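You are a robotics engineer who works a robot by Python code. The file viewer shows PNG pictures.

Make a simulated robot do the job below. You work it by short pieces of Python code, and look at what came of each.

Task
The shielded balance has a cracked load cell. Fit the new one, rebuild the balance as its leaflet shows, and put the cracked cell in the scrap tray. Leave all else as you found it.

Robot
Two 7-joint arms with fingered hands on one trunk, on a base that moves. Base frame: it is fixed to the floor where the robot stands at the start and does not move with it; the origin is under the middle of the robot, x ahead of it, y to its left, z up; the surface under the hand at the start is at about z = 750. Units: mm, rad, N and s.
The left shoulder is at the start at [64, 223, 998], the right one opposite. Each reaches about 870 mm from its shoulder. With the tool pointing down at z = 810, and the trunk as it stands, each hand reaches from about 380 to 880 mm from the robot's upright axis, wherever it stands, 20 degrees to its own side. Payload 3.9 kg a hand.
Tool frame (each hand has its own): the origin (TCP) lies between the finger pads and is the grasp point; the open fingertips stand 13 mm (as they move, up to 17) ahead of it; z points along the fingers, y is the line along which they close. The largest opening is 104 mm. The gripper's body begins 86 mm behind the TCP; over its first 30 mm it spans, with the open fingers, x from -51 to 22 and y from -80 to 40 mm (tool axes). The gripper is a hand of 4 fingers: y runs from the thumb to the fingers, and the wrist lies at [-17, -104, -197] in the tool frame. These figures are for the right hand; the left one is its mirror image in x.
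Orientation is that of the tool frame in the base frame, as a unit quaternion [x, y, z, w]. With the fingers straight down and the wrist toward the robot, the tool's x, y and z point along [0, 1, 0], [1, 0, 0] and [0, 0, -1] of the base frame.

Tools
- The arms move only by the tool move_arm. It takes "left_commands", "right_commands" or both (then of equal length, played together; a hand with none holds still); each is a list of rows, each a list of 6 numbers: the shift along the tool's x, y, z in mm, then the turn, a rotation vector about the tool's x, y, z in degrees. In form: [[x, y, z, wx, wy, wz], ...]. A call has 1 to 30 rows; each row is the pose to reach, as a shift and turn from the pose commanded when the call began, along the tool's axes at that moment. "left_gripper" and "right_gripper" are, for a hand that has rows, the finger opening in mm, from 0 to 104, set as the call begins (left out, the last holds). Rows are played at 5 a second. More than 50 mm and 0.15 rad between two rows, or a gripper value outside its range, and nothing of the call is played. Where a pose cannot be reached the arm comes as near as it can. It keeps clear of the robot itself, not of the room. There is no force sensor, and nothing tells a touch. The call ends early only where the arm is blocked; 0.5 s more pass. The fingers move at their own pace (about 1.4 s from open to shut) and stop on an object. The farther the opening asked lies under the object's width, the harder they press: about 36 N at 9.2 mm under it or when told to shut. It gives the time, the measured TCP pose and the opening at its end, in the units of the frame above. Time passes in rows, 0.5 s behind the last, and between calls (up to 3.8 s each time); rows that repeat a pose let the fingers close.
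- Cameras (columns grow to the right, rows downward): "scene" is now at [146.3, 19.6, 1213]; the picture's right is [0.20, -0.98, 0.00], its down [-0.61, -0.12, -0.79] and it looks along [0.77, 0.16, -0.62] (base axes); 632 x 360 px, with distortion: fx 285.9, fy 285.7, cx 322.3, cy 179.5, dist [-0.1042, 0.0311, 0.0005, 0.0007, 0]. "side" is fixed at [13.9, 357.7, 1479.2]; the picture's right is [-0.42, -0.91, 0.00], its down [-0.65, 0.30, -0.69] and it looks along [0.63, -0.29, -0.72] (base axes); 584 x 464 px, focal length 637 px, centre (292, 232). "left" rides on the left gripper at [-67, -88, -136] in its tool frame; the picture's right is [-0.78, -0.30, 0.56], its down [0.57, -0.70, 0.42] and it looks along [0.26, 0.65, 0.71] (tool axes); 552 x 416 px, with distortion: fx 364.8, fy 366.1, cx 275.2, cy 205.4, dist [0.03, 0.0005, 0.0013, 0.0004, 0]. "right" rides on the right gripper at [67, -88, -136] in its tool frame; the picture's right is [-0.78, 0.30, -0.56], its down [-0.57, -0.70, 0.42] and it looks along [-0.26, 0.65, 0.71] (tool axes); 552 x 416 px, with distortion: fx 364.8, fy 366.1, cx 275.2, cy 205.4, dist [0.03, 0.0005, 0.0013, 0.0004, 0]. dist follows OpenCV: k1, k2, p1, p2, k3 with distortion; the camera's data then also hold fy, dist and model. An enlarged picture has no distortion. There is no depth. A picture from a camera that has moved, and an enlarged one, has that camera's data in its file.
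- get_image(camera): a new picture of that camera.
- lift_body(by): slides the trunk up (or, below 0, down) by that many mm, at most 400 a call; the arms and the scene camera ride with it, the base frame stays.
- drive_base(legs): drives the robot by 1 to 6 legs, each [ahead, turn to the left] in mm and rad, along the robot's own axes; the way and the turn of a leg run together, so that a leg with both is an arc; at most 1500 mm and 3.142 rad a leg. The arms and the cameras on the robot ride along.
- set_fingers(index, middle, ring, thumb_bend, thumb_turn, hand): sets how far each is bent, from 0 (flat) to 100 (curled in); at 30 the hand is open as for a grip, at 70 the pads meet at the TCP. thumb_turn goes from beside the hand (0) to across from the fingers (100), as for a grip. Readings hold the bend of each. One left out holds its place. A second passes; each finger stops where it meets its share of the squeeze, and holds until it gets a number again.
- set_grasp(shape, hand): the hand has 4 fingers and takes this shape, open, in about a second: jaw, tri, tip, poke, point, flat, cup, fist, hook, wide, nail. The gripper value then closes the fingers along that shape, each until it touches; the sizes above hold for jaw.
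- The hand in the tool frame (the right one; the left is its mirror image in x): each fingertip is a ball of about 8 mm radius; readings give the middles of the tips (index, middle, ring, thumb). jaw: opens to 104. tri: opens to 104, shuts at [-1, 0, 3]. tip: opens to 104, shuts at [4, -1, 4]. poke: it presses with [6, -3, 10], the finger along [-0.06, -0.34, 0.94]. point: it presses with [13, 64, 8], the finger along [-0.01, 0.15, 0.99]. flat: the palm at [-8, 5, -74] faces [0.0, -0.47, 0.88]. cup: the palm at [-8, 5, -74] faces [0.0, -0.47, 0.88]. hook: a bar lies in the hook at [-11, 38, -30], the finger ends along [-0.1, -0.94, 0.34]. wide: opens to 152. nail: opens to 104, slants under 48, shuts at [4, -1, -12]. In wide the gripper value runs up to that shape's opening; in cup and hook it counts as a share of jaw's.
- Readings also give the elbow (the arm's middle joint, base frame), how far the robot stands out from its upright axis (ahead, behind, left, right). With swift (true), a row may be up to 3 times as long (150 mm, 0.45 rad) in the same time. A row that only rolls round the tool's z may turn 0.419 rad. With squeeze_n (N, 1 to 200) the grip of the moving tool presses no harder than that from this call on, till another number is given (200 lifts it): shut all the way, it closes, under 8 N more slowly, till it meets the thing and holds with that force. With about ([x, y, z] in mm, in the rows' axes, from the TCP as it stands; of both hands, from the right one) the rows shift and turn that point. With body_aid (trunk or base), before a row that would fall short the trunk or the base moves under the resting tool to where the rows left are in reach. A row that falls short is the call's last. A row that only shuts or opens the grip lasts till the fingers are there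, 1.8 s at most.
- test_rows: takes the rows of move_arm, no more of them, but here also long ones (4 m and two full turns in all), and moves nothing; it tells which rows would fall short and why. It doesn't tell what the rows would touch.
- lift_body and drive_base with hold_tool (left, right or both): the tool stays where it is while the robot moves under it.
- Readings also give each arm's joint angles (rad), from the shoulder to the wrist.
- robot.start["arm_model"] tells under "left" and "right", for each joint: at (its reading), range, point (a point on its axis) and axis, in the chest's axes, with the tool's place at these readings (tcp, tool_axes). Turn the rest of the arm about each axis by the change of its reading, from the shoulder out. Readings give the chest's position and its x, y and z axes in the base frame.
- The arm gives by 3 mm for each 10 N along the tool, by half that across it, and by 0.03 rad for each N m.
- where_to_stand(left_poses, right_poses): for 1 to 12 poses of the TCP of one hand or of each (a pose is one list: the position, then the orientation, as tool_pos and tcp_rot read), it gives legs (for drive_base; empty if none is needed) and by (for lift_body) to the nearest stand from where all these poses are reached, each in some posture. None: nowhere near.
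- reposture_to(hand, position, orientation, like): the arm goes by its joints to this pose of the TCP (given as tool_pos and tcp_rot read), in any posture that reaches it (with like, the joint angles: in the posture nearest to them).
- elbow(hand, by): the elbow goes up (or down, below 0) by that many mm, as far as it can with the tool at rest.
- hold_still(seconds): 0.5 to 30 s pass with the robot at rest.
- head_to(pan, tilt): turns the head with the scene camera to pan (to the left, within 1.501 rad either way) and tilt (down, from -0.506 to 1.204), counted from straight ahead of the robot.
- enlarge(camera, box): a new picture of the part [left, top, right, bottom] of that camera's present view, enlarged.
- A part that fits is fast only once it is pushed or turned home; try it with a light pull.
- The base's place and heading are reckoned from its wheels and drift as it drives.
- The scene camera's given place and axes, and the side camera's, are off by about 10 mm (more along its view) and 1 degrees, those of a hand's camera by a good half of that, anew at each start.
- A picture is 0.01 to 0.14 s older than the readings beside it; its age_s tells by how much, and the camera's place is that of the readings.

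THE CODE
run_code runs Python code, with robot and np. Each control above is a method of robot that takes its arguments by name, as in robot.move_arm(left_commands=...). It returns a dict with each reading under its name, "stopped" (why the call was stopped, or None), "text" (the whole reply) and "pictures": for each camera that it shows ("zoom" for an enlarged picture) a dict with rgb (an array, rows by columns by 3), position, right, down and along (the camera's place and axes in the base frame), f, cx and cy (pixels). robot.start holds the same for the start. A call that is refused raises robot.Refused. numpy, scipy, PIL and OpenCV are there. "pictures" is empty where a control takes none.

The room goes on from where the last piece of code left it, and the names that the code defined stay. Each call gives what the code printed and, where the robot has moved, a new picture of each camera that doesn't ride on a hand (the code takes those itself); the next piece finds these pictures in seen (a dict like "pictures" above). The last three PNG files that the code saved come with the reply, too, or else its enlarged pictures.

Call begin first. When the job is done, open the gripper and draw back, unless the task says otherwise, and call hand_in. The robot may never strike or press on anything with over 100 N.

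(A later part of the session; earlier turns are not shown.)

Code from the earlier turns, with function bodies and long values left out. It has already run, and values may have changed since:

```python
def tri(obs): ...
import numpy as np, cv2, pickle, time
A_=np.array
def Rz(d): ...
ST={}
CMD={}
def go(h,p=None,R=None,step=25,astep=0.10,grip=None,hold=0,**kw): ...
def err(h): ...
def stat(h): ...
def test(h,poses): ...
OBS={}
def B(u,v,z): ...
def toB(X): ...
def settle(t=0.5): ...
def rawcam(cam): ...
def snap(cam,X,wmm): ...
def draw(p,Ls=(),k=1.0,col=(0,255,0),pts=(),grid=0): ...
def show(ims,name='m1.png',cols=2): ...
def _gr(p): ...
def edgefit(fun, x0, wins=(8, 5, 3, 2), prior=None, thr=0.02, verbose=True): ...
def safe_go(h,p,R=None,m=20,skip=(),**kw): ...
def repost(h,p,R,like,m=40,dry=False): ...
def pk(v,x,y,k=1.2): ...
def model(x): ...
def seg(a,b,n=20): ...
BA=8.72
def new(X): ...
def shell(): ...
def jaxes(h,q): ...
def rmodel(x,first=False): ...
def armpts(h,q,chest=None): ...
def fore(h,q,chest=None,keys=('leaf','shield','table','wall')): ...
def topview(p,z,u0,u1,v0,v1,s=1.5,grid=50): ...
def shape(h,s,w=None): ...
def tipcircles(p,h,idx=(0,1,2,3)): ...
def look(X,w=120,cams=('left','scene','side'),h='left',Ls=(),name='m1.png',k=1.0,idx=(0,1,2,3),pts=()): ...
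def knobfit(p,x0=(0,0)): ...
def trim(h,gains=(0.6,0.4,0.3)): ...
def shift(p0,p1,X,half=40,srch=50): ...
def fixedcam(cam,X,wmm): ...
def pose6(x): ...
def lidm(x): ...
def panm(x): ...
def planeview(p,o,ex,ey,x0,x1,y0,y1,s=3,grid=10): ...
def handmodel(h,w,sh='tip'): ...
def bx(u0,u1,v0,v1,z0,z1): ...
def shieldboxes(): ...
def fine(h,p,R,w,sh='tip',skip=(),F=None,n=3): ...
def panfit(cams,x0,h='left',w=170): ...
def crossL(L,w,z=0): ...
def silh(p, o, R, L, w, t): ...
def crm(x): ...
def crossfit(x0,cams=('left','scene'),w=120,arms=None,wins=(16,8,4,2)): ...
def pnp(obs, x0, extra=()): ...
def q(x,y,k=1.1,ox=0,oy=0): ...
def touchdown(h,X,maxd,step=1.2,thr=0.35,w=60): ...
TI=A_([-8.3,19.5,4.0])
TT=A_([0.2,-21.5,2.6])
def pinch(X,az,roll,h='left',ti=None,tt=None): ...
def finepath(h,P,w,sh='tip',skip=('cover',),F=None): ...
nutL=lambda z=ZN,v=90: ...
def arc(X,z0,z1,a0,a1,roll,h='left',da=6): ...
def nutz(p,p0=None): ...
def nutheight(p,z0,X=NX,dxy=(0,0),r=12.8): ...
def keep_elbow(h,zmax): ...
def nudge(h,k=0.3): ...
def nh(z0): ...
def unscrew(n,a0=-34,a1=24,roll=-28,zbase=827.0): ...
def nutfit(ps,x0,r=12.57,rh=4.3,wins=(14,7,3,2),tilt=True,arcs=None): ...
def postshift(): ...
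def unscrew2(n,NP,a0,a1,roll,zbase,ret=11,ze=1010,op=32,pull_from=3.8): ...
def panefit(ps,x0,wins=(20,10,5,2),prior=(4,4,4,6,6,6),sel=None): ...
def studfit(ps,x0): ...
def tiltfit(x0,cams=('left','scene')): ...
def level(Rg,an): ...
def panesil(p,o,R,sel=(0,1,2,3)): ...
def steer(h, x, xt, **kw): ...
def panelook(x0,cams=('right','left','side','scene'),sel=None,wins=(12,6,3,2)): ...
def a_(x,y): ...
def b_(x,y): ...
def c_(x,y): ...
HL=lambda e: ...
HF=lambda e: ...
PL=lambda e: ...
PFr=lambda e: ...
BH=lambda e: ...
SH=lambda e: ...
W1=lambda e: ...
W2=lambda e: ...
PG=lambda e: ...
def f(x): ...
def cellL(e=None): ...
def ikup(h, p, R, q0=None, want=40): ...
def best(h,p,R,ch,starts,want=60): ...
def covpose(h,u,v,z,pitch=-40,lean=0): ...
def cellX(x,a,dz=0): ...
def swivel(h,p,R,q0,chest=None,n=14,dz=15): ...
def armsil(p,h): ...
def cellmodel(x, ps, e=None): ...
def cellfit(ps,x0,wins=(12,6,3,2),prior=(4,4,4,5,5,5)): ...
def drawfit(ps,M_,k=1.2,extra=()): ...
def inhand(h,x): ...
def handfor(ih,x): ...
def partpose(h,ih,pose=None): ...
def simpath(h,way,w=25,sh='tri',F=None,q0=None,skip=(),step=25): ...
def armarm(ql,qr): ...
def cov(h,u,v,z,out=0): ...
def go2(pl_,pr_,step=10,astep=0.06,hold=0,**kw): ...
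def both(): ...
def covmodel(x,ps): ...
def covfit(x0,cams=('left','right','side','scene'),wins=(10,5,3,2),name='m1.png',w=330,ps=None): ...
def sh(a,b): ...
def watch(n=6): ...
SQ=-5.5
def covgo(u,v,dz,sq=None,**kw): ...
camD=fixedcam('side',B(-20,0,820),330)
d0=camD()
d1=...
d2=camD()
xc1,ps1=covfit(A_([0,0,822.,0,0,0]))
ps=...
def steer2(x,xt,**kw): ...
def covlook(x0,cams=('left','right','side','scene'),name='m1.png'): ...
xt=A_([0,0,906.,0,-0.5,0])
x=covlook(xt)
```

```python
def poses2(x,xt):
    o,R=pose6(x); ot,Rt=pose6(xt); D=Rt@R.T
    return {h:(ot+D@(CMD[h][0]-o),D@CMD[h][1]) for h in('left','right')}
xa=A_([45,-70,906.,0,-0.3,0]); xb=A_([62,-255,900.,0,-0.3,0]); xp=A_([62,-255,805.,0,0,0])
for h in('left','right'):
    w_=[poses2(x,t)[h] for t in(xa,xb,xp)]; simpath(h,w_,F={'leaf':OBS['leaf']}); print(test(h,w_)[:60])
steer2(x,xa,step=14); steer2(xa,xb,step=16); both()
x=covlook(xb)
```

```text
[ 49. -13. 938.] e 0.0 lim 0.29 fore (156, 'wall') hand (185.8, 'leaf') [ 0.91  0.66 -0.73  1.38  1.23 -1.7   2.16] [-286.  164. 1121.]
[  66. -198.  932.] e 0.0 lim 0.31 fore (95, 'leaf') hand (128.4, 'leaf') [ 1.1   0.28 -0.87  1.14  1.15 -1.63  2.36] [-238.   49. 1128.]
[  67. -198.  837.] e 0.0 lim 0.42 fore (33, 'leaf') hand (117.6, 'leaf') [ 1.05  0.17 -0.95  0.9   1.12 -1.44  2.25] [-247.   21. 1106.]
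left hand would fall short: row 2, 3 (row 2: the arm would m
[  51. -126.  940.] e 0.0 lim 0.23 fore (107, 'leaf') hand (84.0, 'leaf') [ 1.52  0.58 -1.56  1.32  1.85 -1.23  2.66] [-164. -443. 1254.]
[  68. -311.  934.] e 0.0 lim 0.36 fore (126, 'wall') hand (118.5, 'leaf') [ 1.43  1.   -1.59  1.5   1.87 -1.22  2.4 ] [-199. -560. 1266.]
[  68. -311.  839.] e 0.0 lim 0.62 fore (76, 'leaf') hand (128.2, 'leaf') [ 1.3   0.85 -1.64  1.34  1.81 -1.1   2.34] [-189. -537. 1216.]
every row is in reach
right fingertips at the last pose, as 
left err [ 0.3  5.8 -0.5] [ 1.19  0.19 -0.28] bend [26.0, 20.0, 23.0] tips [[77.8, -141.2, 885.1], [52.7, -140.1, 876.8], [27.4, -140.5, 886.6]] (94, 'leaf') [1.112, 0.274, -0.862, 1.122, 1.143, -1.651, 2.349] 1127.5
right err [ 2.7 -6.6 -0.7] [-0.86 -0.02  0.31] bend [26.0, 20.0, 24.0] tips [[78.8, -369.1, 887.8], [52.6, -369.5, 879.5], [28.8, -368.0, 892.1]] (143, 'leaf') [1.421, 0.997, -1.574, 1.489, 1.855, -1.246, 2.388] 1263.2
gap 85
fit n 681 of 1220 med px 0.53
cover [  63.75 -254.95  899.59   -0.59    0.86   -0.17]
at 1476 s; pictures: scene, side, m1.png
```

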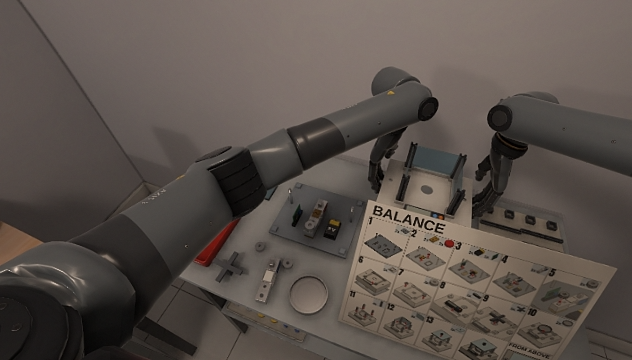

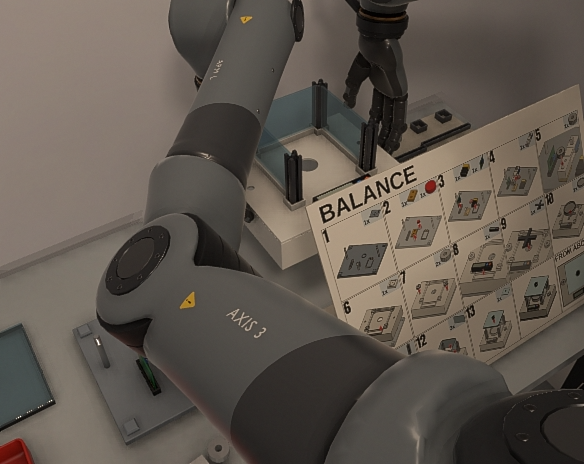

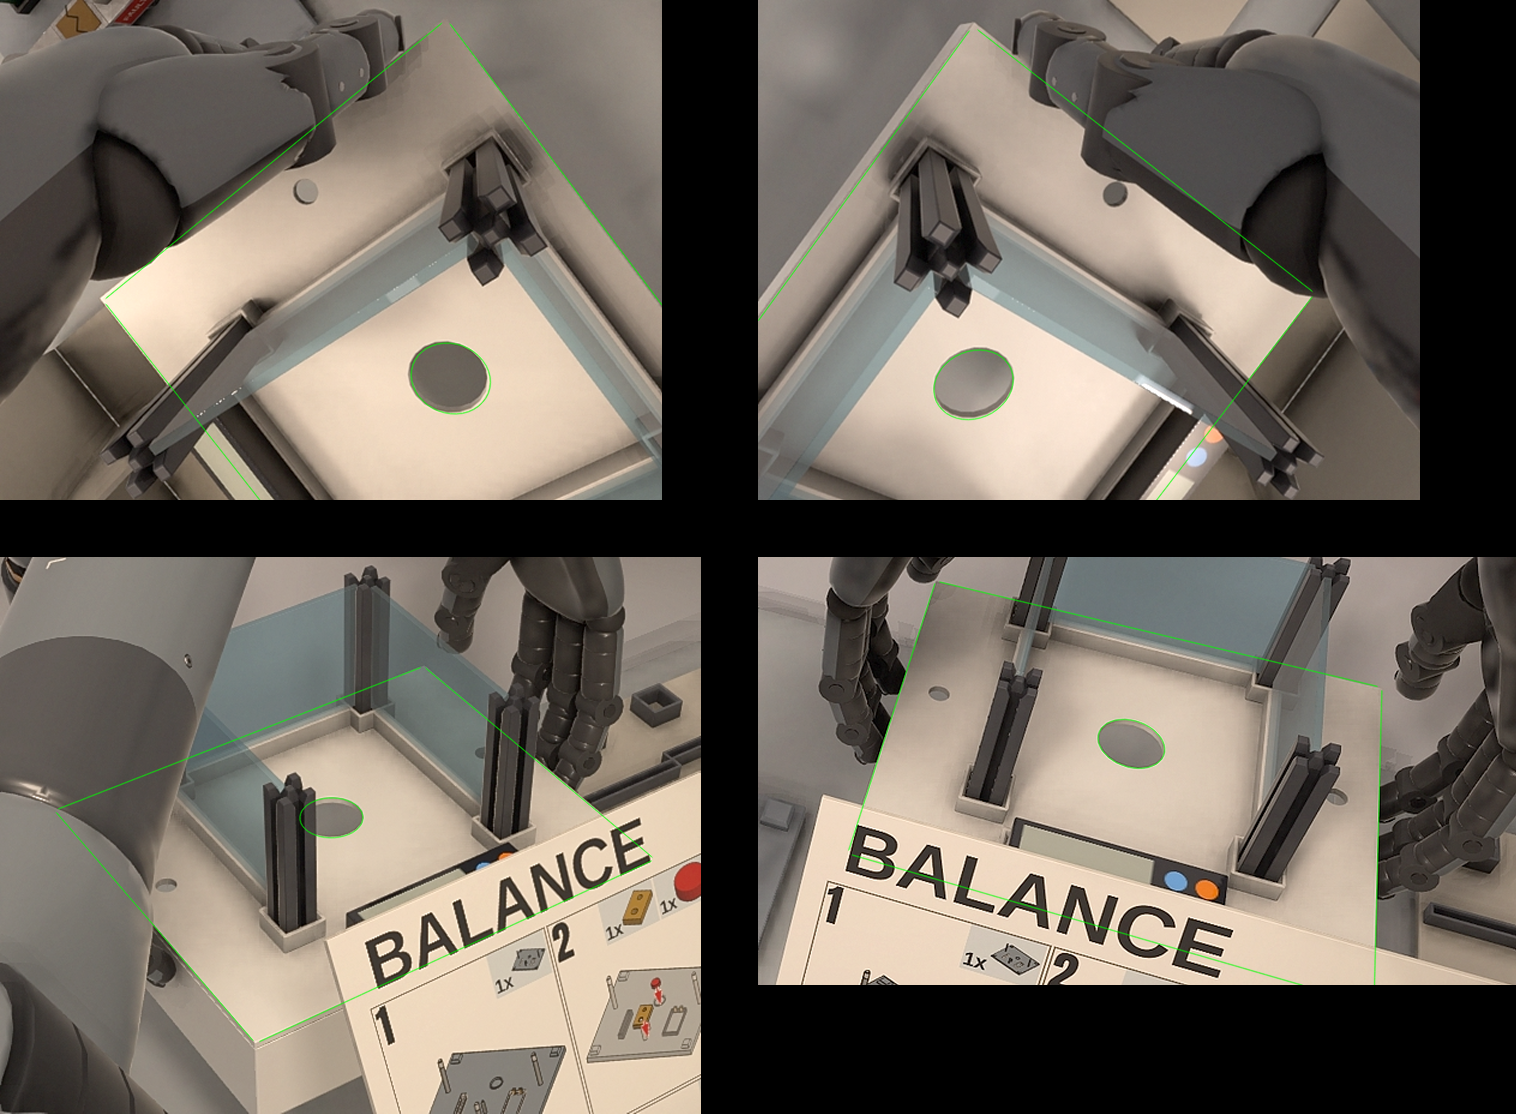

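```python
xt=A_([62,-255,850.,0,-0.2,0]); steer2(x,xt,step=12); print(fore('left',ST['left_joint angles']))
x=xt.copy(); xt=A_([62,-255,816.,0,-0.2,0]); steer2(x,xt,step=8); both()
x=covlook(xt,cams=('left','right','scene'))
```

```text
(60, 'leaf')
left err [-0.5  6.5 -1.6] [ 0.69  0.25 -0.16] bend [26.0, 20.0, 24.0] tips [[74.8, -141.7, 801.6], [50.5, -140.8, 793.1], [25.4, -140.9, 803.3]] (37, 'leaf') [1.028, 0.215, -0.946, 1.002, 1.077, -1.477, 2.293] 1103.2
right err [-0.6 -6.6 -2.4] [-0.94  0.22  0.15] bend [26.0, 20.0, 24.0] tips [[74.0, -369.2, 801.7], [48.8, -369.3, 793.9], [23.9, -368.1, 805.3]] (80, 'leaf') [1.3, 0.899, -1.628, 1.396, 1.785, -1.094, 2.358] 1223.7
gap 83
fit n 439 of 915 med px 0.4
cover [  60.52 -255.53  814.22    0.34    2.11   -0.22]
at 1480 s; pictures: scene, side, m1.png
```

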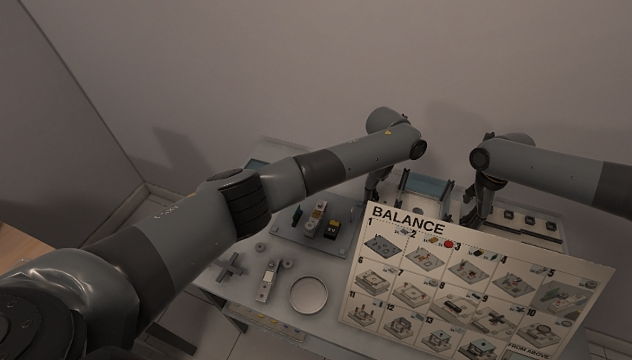

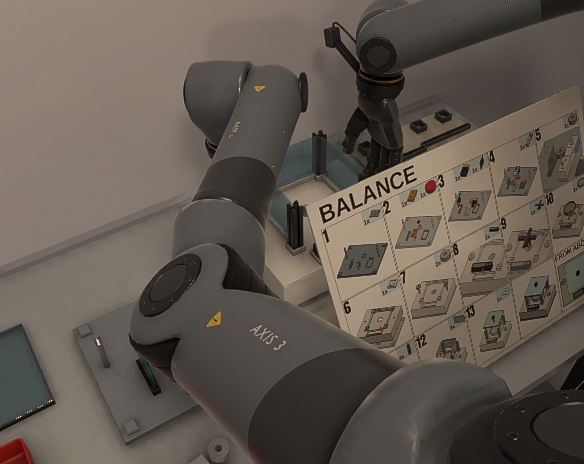

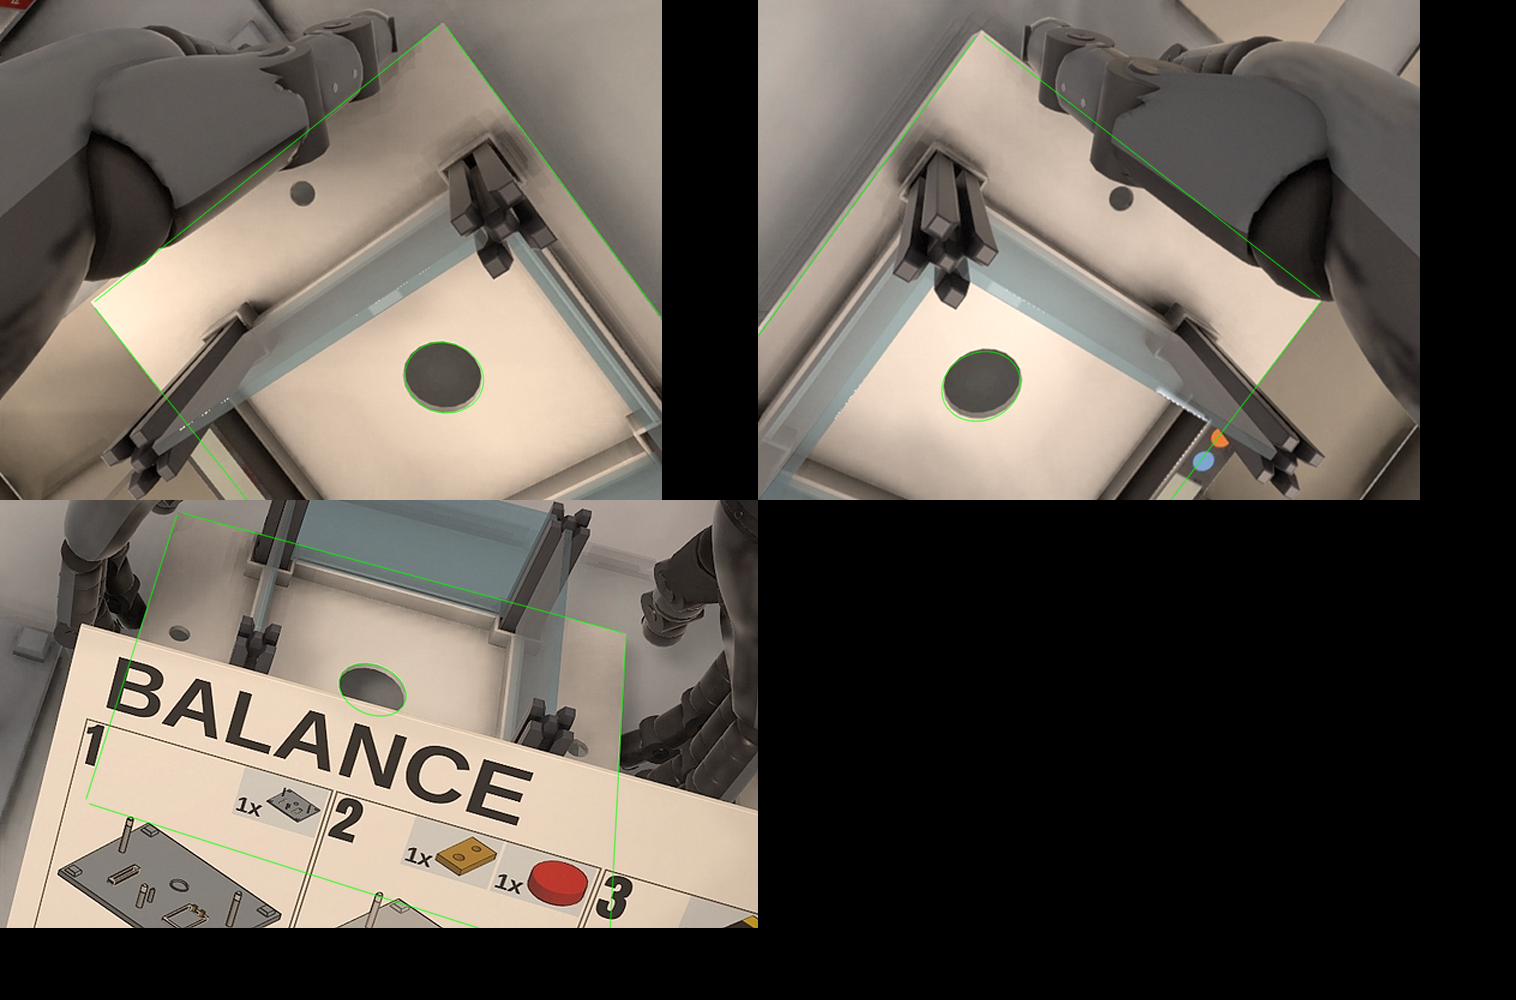

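```python
xt=A_([61,-255,806.5,0,0.8,0]); steer2(x,xt,step=2,astep=0.01); settle()
x=covlook(xt,cams=('left','right','scene'),name='m0.png'); both()
go2((CMD['left'][0]+[0,0,-2],CMD['left'][1]),(CMD['right'][0]+[0,0,-2],CMD['right'][1]),step=1); settle()
x=covlook(x,cams=('left','right','scene')); both()
```

```text
fit n 441 of 915 med px 0.34
cover [  61.98 -254.37  806.19   -0.43    0.35   -0.07]
left err [ 0.5  6.2 -1.7] [ 1.02  0.05 -0.12] bend [26.0, 20.0, 24.0] tips [[76.2, -141.2, 793.8], [51.3, -141.4, 784.2], [26.6, -141.9, 794.2]] (30, 'leaf') [1.005, 0.223, -0.955, 1.025, 1.051, -1.447, 2.302] 1095.3
right err [ 0.8 -6.5 -1.2] [-0.99 -0.31  0.27] bend [26.0, 20.0, 24.0] tips [[77.1, -368.5, 796.2], [52.2, -368.9, 787.6], [26.9, -367.7, 798.2]] (72, 'leaf') [1.292, 0.901, -1.642, 1.415, 1.744, -1.056, 2.381] 1221.2
gap 84
fit n 464 of 915 med px 0.48
cover [  61.11 -254.43  804.3    -0.06   -0.16   -0.11]
left err [-0.4  6.7 -1.8] [ 1.01 -0.05 -0.08] bend [27.0, 20.0, 24.0] tips [[75.4, -140.6, 791.8], [50.7, -139.7, 782.1], [26.1, -140.2, 791.5]] (29, 'leaf') [1.004, 0.222, -0.955, 1.019, 1.051, -1.442, 2.3] 1095.7
right err [-0.2 -6.  -1.6] [-0.99 -0.27  0.16] bend [26.0, 20.0, 24.0] tips [[76.0, -368.1, 793.8], [51.1, -368.4, 785.2], [25.8, -367.2, 795.8]] (70, 'leaf') [1.288, 0.899, -1.642, 1.415, 1.742, -1.052, 2.381] 1221.4
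gap 84
at 1483 s; pictures: scene, side, m0.png, m1.png
```

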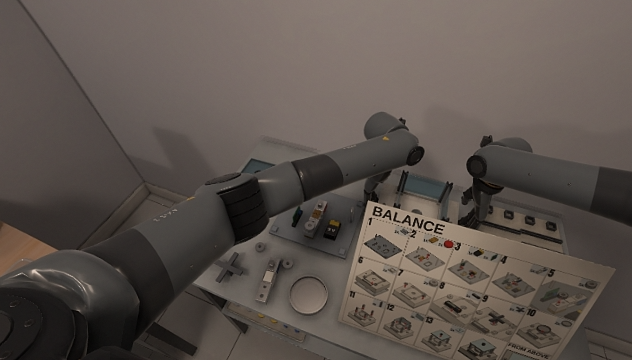

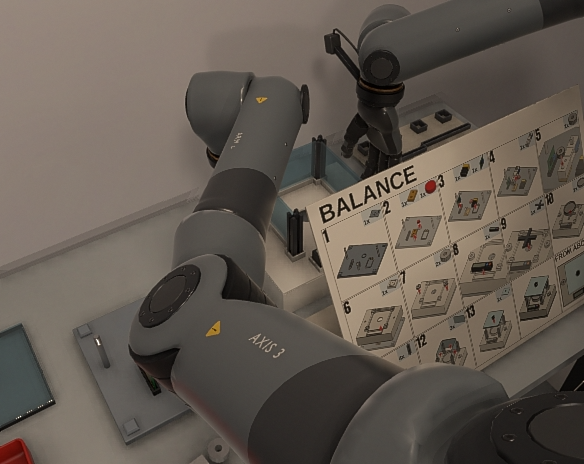

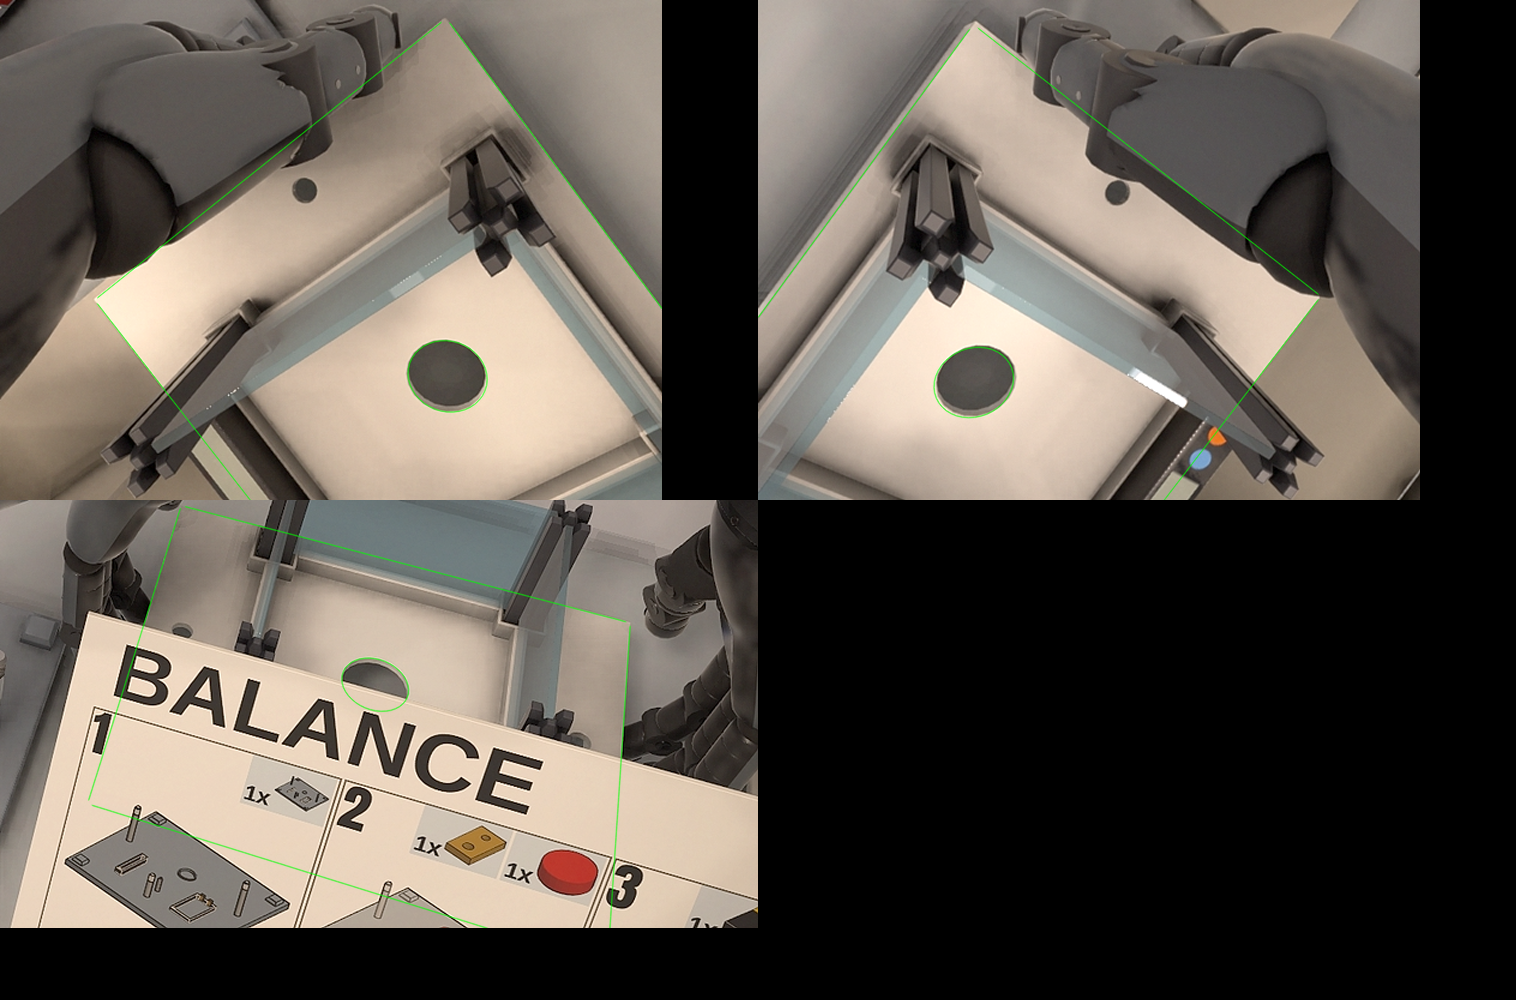

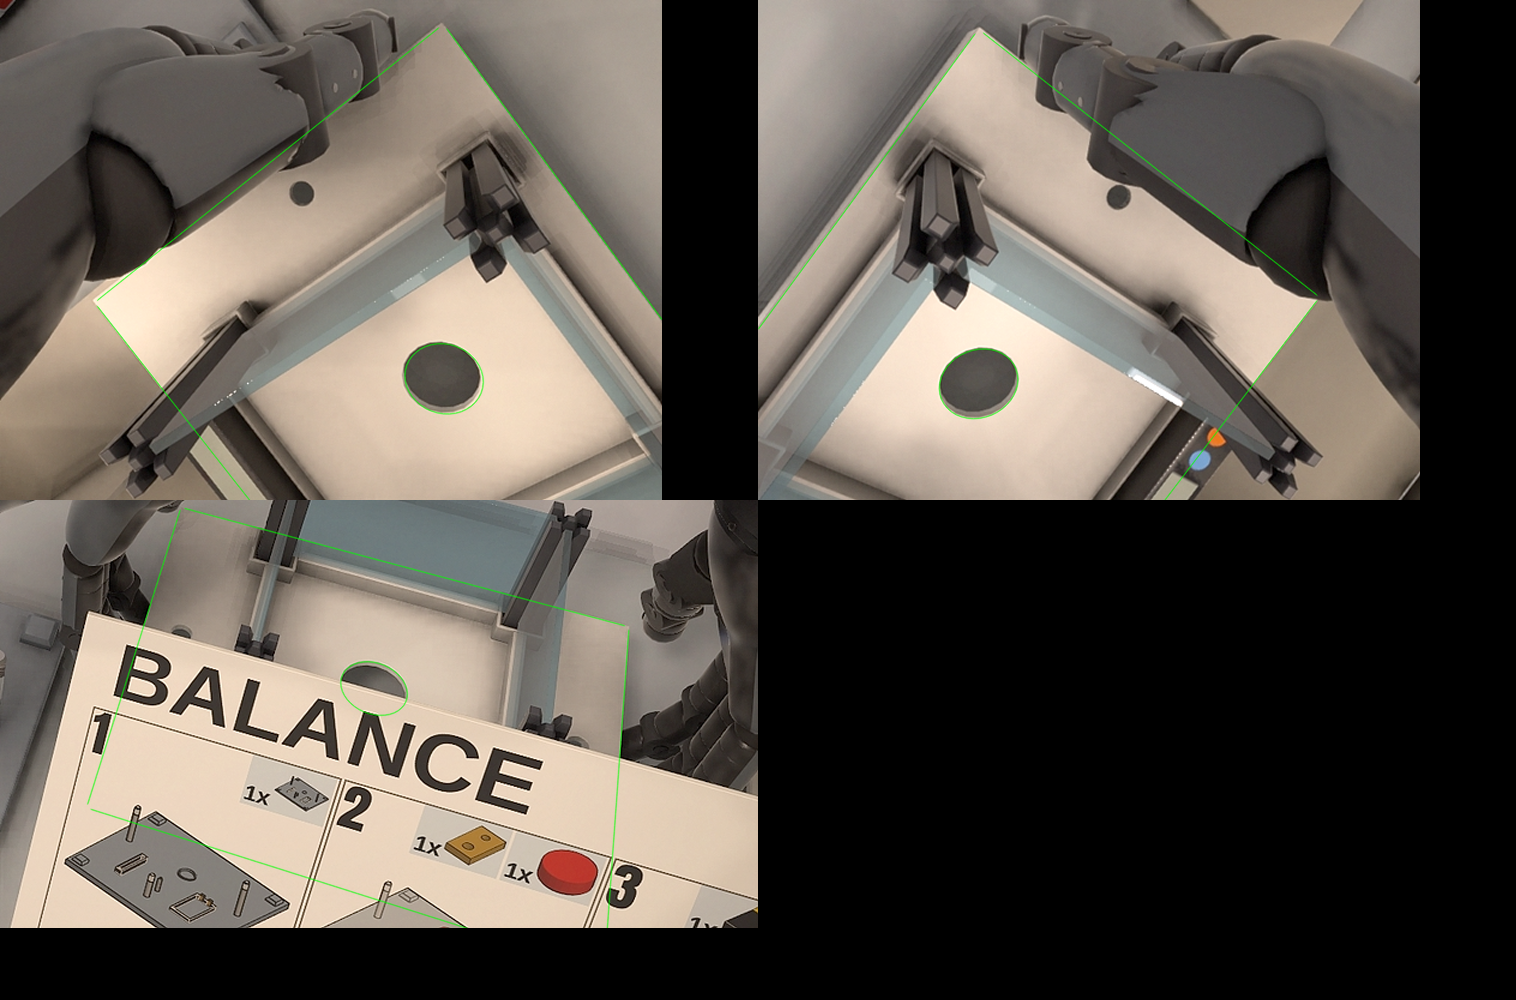

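```python
go2((CMD['left'][0]+[0,0,-2.5],CMD['left'][1]),(CMD['right'][0]+[0,0,-2.5],CMD['right'][1]),step=1); settle()
x=covlook(x,cams=('left','right','scene')); both()
```

```text
fit n 455 of 915 med px 0.64
cover [  62.23 -254.81  801.92   -0.04    0.35    0.16]
left err [-0.4  7.3 -1.2] [ 1.02  0.11 -0.27] bend [27.0, 20.0, 24.0] tips [[74.8, -140.6, 790.8], [50.7, -139.0, 780.3], [25.6, -141.4, 789.7]] (27, 'leaf') [1.004, 0.216, -0.956, 1.009, 1.049, -1.438, 2.295] 1096.9
right err [ 1.4 -6.5  0.1] [-0.84 -0.29  0.16] bend [26.0, 20.0, 24.0] tips [[77.6, -368.4, 792.9], [52.7, -368.7, 784.3], [27.4, -367.5, 794.9]] (69, 'leaf') [1.286, 0.895, -1.642, 1.41, 1.74, -1.051, 2.379] 1218.8
gap 83
at 1485 s; pictures: scene, side, m1.png
```

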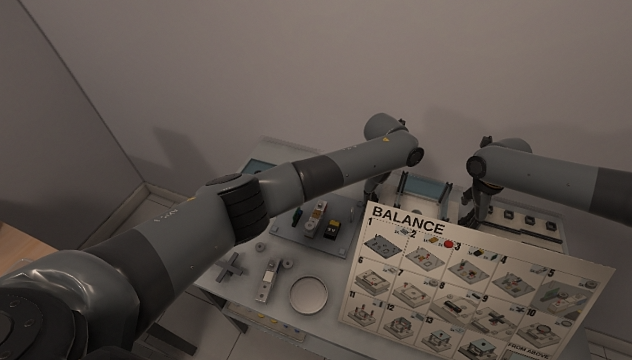

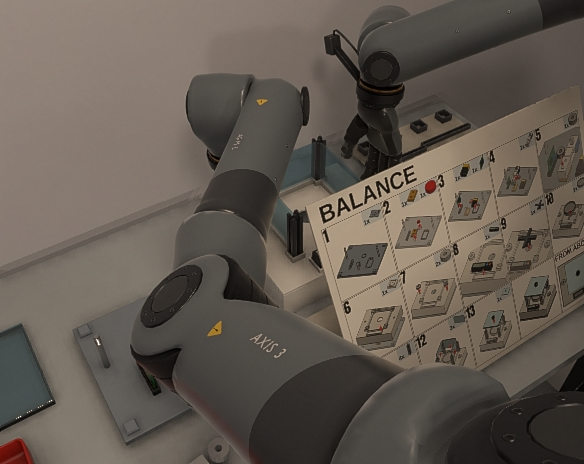

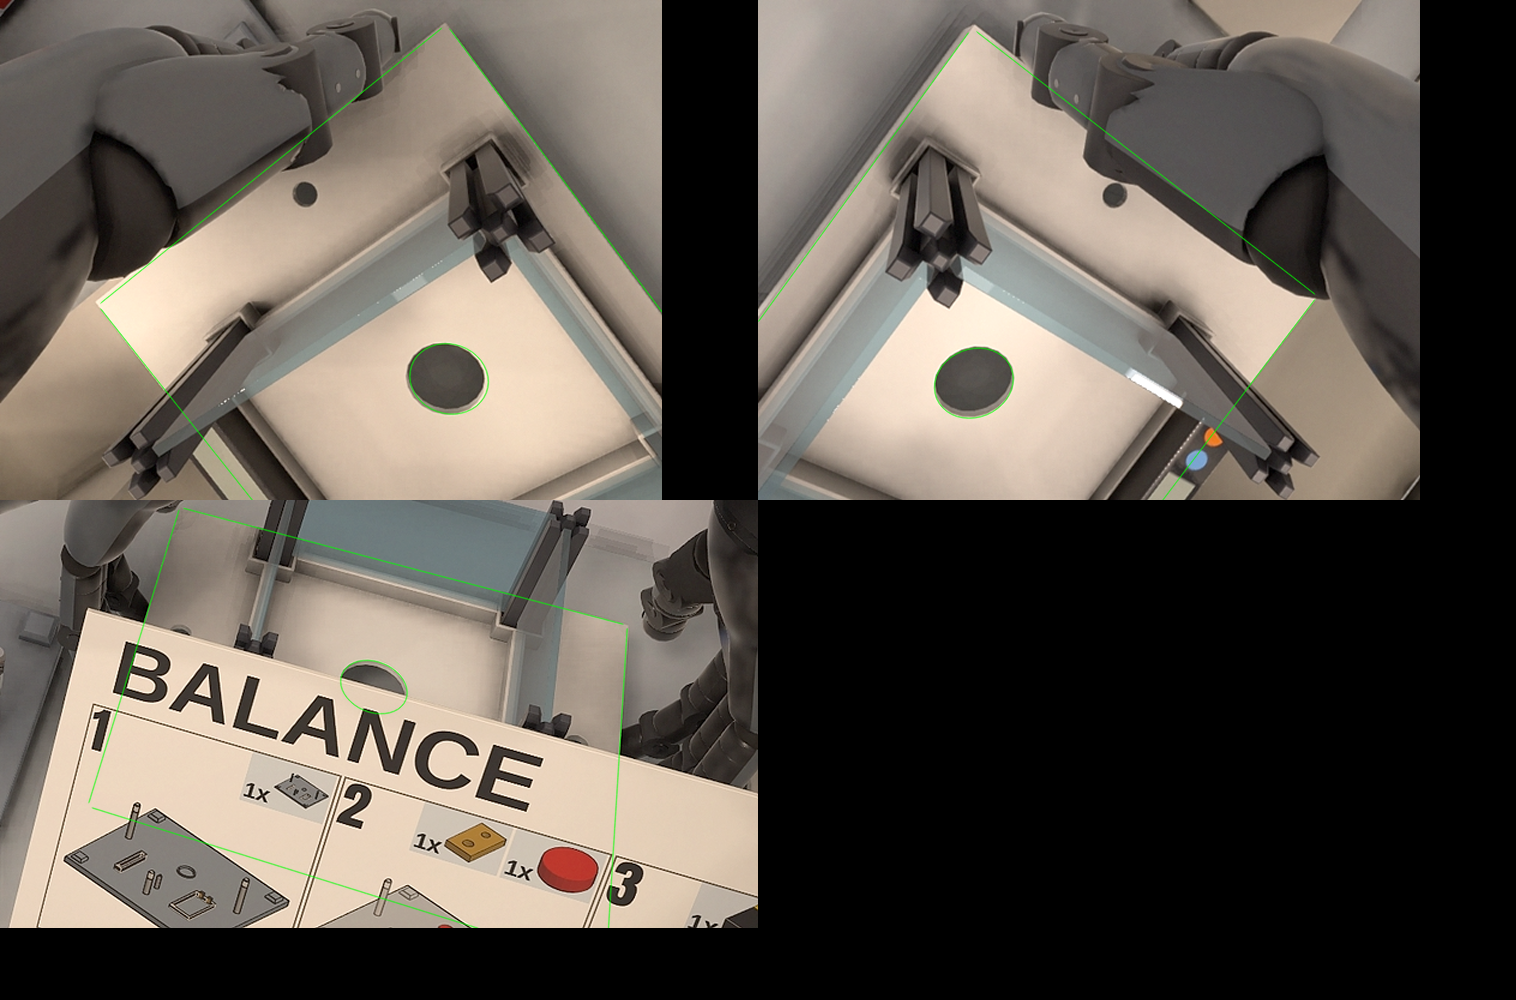

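```python
Xa=B(62+58,-255+58,812); Xb=B(62+58,-255-58,812); Xr=B(-115,-200,1000)
camS=fixedcam('scene',B(100,-255,812),260); s0=camS()
for k in range(5):
    go2((CMD['left'][0]+[0,0,-1.5],CMD['left'][1]),(CMD['right'][0]+[0,0,-1.5],CMD['right'][1]),step=1); settle(); s1=camS()
    m=[shift(s0,s1,X,half=20,srch=15)[0] for X in(Xa,Xb)]; print(k,np.round(m,2).tolist(),[np.round(err(h)[0]@Rz(BA),1).tolist() for h in('left','right')],[round(float(err(h)[1]@Rz(BA)[:,0]),2) for h in('left','right')]); s0=s1
    if max(abs(m[0][1]),abs(m[1][1]))<0.25: break
x=covlook(x,cams=('left','right','scene')); both()
```

```text
0 [[0.21, 0.49], [-0.1, 0.95]] [[-0.4, 6.2, 0.0], [0.2, -6.9, -1.0]] [1.16, -1.09]
1 [[0.25, -0.12], [0.16, 0.02]] [[-0.1, 5.9, 0.8], [-0.2, -7.8, 0.2]] [1.39, -1.25]
fit n 449 of 915 med px 0.5
cover [  61.12 -254.66  801.81    0.14    0.19   -0.08]
left err [-0.1  5.9  0.8] [ 1.39  0.19 -0.32] bend [27.0, 20.0, 24.0] tips [[75.5, -141.0, 790.3], [51.0, -140.0, 779.6], [25.9, -142.4, 789.1]] (27, 'leaf') [1.009, 0.208, -0.96, 0.993, 1.049, -1.436, 2.292] 1098.1
right err [-0.2 -7.8  0.2] [-1.25 -0.29  0.28] bend [27.0, 21.0, 24.0] tips [[75.8, -369.3, 791.7], [50.8, -371.1, 783.0], [26.2, -369.7, 793.3]] (67, 'leaf') [1.281, 0.89, -1.644, 1.405, 1.735, -1.049, 2.379] 1214.4
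gap 81
at 1488 s; pictures: scene, side, m1.png
```

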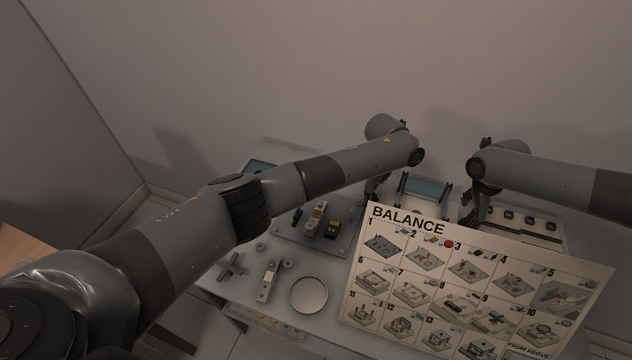

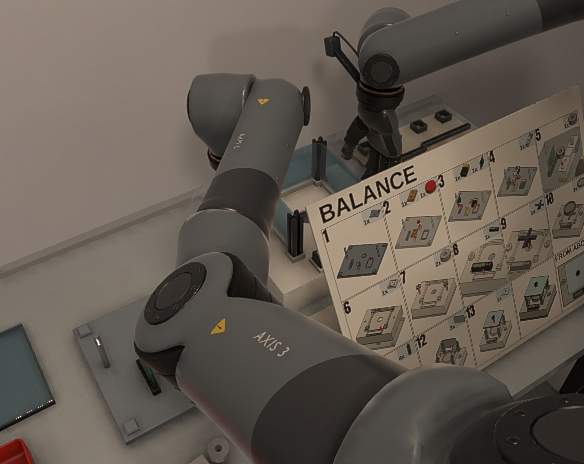

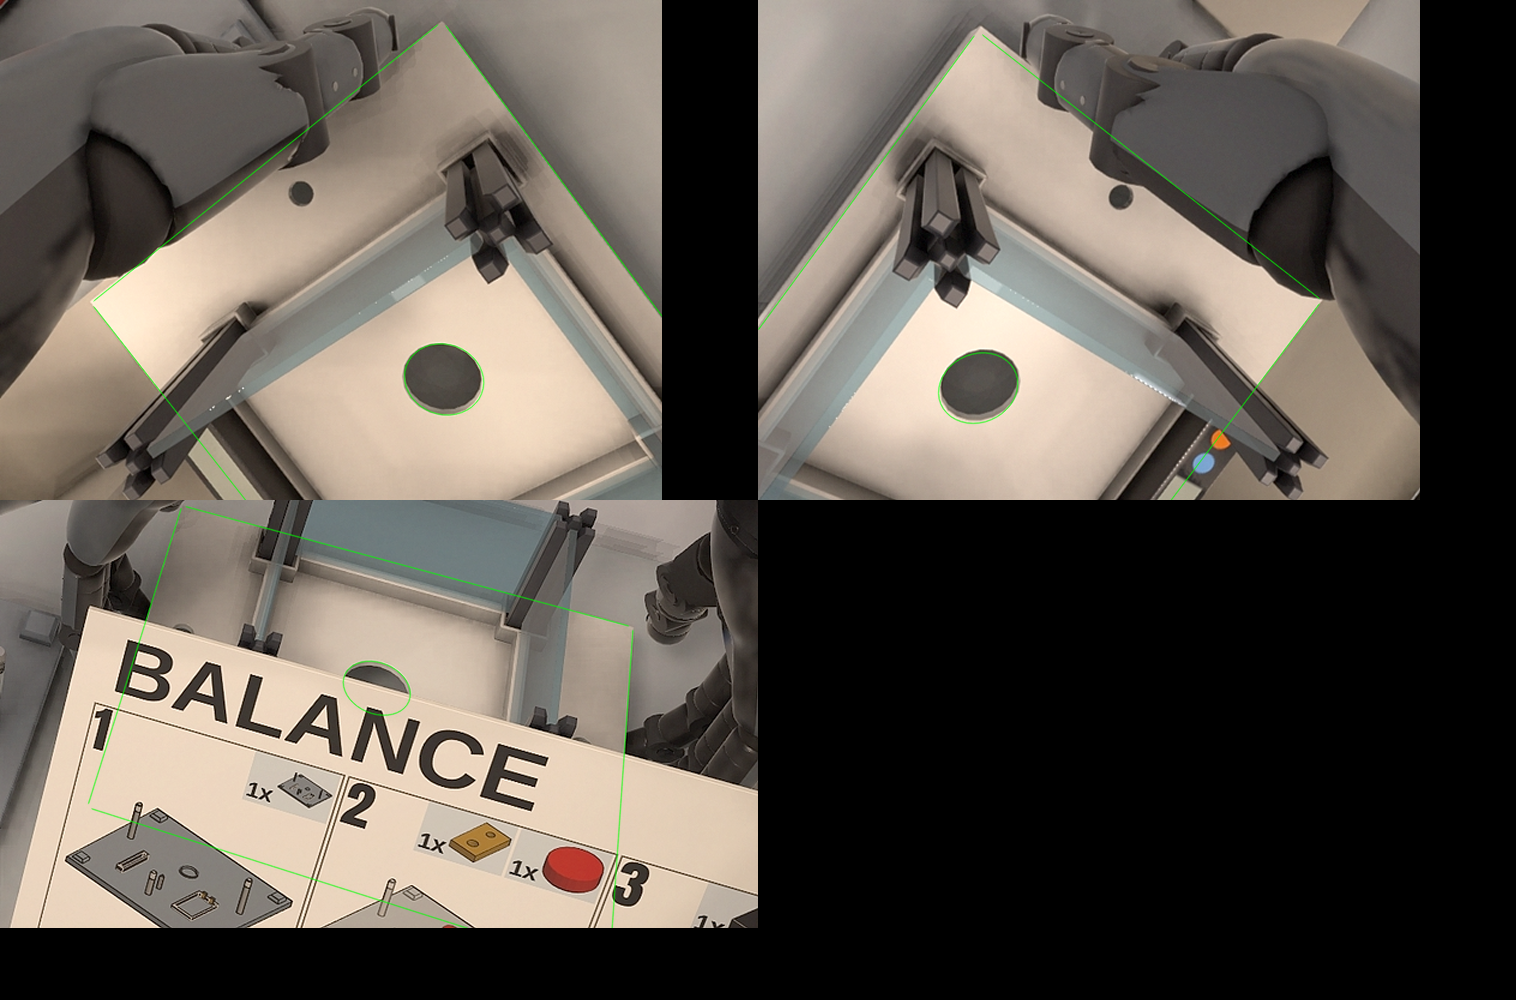

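```python
XPK=x.copy()
def rel2(dl,dr,**kw): return go2((CMD['left'][0]+Rz(BA)@A_(dl,float),CMD['left'][1]),(CMD['right'][0]+Rz(BA)@A_(dr,float),CMD['right'][1]),**kw)
rel2([0,7,1],[0,-7,1],step=2); rel2([0,8,1],[0,-10,1],step=4); both()
rel2([0,0,60],[0,-5,60],step=12); rel2([0,20,70],[0,-15,70],step=20); both()
OBS['pcover']=bx(XPK[0]-108,XPK[0]+78,XPK[1]-108,XPK[1]+108,751,802); OBS['pshield']=bx(XPK[0]-68,XPK[0]+68,XPK[1]-68,XPK[1]+68,802,883)
OBS_shield=OBS.pop('shield'); OBS['shield']=OBS['pshield']
go('left',*cov('left',-25,20,915,0),step=20); settle(); stat('left')
pl=rawcam('left'); ps=snap('scene',B(-15,0,780),300); pd=snap('side',B(-15,0,780),300); pz=snap('left',B(-30,0,780),200)
show([draw(pl,[],1.4),draw(pz,[],1.4),draw(ps,[],1.3),draw(pd,[],1.3)])
```

```text
left err [-1.5  1.  -0.5] [-0.07  0.02 -0.07] bend [26.0, 20.0, 24.0] tips [[73.7, -132.4, 787.3], [49.9, -132.8, 778.3], [25.1, -133.0, 788.7]] (30, 'leaf') [0.983, 0.243, -0.941, 1.035, 1.054, -1.433, 2.283] 1095.1
right err [-0.4 -1.5  1.4] [-0.12 -0.25 -0.08] bend [26.0, 20.0, 24.0] tips [[75.1, -379.8, 792.1], [50.9, -378.7, 784.4], [25.6, -378.6, 794.9]] (66, 'leaf') [1.267, 0.925, -1.63, 1.417, 1.749, -1.044, 2.349] 1215.6
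gap 110
left err [-1.3  0.8 -0.8] [-0.06  0.13 -0.11] bend [26.0, 20.0, 24.0] tips [[73.9, -112.6, 917.0], [50.0, -113.0, 908.1], [25.3, -113.1, 918.5]] (125, 'leaf') [1.054, 0.396, -0.81, 1.318, 1.145, -1.689, 2.386] 1128.1
right err [-1.1 -0.6 -1.2] [-0.02 -0.22 -0.19] bend [26.0, 20.0, 24.0] tips [[74.3, -398.7, 919.4], [50.0, -397.5, 911.7], [24.8, -397.5, 922.2]] (157, 'leaf') [1.426, 1.138, -1.548, 1.606, 1.843, -1.237, 2.368] 1281.9
gap 154
left pos [499.7, 376.2, 966.9] err [0.15 0.54 2.01] [-0.2  -0.18  0.28] w 11.9 bend [26.0, 20.0, 24.0, 36.0, 24.0] elb [149.0, 479.0, 1142.1] q [0.764, 0.965, -0.627, 1.627, 1.393, -1.772, 2.128]
at 1497 s; pictures: scene, side, m1.png
```

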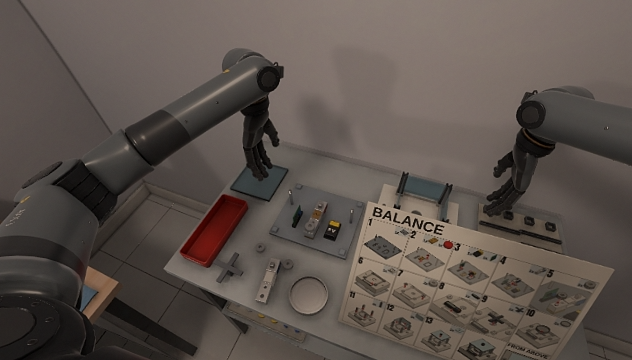

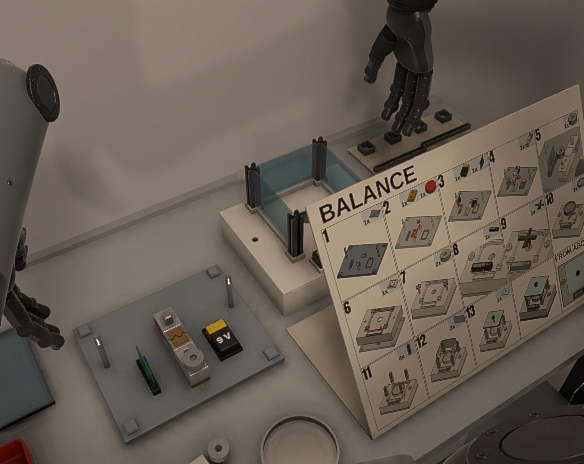

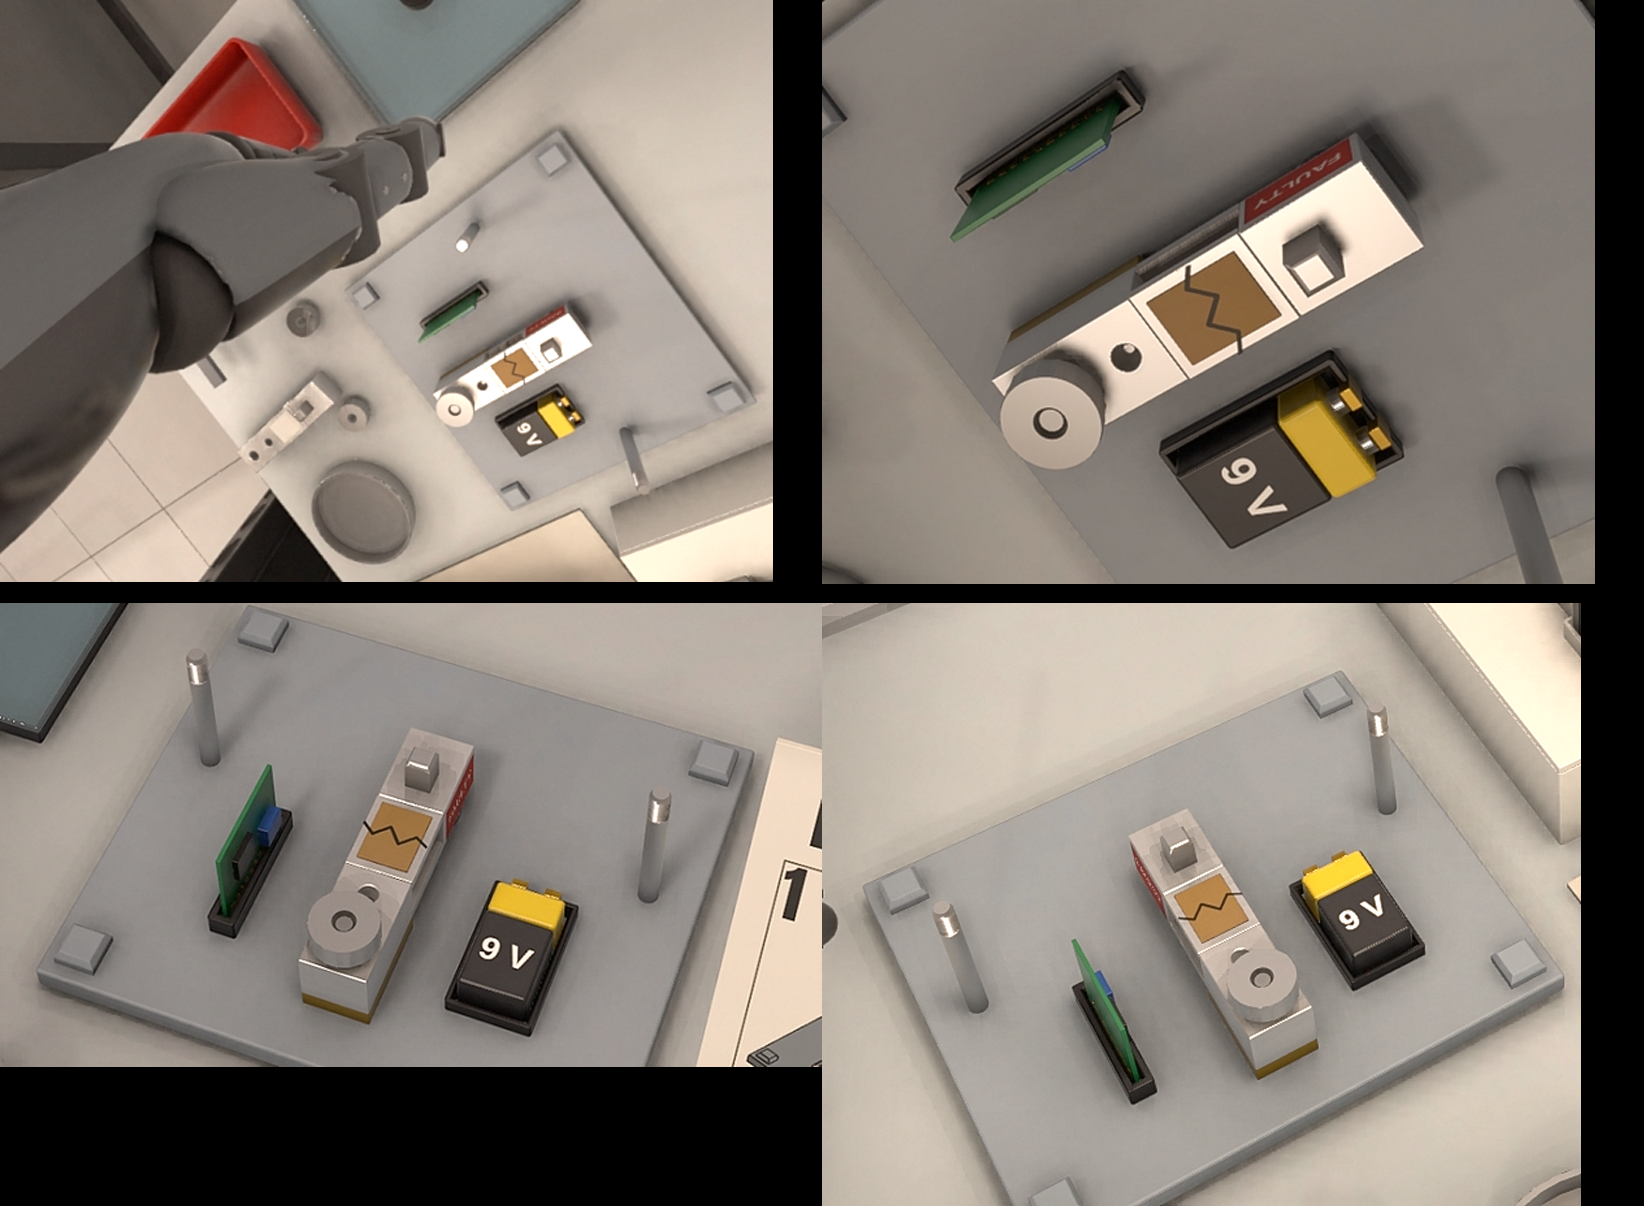

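```python
REF_open=dict(scene=ps,side=pd,left=pz,leftraw=pl)
P3=[snap('left',B(-32,0,790),150),snap('scene',B(-32,0,790),190),snap('side',B(-32,0,790),170)]
XOLD,M_=cellfit(P3,[0,0,794,0,0,0]); ims=drawfit(P3,M_,1.3)
Pn=[snap(c,B(-75,0,803),60) for c in('left','scene','side')]
xn,Mn=nutfit(Pn,[-75,0,805,0,0],tilt=False); ims+=drawfit(Pn,Mn,0.9)
show(ims,cols=3)
k=1.3
def T3(a,b,c=None):
    obs=[(ps,a[0]/1.3,(a[1]-603)/1.3),(pd,(b[0]-822)/1.3,(b[1]-603)/1.3)]
    if c: obs.append((pz,(c[0]-822)/1.4,c[1]/1.4))
    return tri(obs)
for nm,a,b,c in(('pcb top front',(218,862),(1124,1031),(953,239)),('pcb top back',(269,766),(1075,940),(1108,146)),('studL',(197,656),(944,906),None),('studR',(660,797),(1378,710),None),('batt top FL',(461,985),(1358,957),None),('batt top BR',(566,902),(1362,852),None)):
    r=T3(a,b,c); print(nm,np.round(toB(r[0] if isinstance(r,tuple) else r),1))
```

```text
fit n 580 of 675 med px 0.62
cell [ -1.32   0.66 793.51   0.68  -0.93   0.26]
fit n 198 of 198 med px 0.55
nut [-75.88   0.36 807.72  -0.     0.  ]
pcb top front [-67.6  52.2 805.3]
pcb top back [-21.8  51.7 805.7]
studL [  0.3  89.4 828.9]
studR [ -0.5 -90.3 827.8]
batt top FL [-68.6 -41.  778.8]
batt top BR [-24.8 -65.4 780.5]
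at 1497 s; pictures: none, as the robot has not moved
```

```python
show(drawfit(P3,M_,1.2)+[draw(Pn[0],[l for q_,l in Mn if q_ is Pn[0]],1.2)],'m2.png'); show(drawfit(Pn[1:],Mn,1.0),'m3.png')
import os; print(os.getcwd(),[(f,os.path.getsize(f)) for f in('m1.png','m2.png','m3.png')])
print(TI,TT)
```

```text
/workdir/runs/start0 [('m1.png', 2323934), ('m2.png', 1679079), ('m3.png', 691089)]
[-8.3 19.5  4. ] [  0.2 -21.5   2.6]
at 1497 s; pictures: m2.png, m3.png
```

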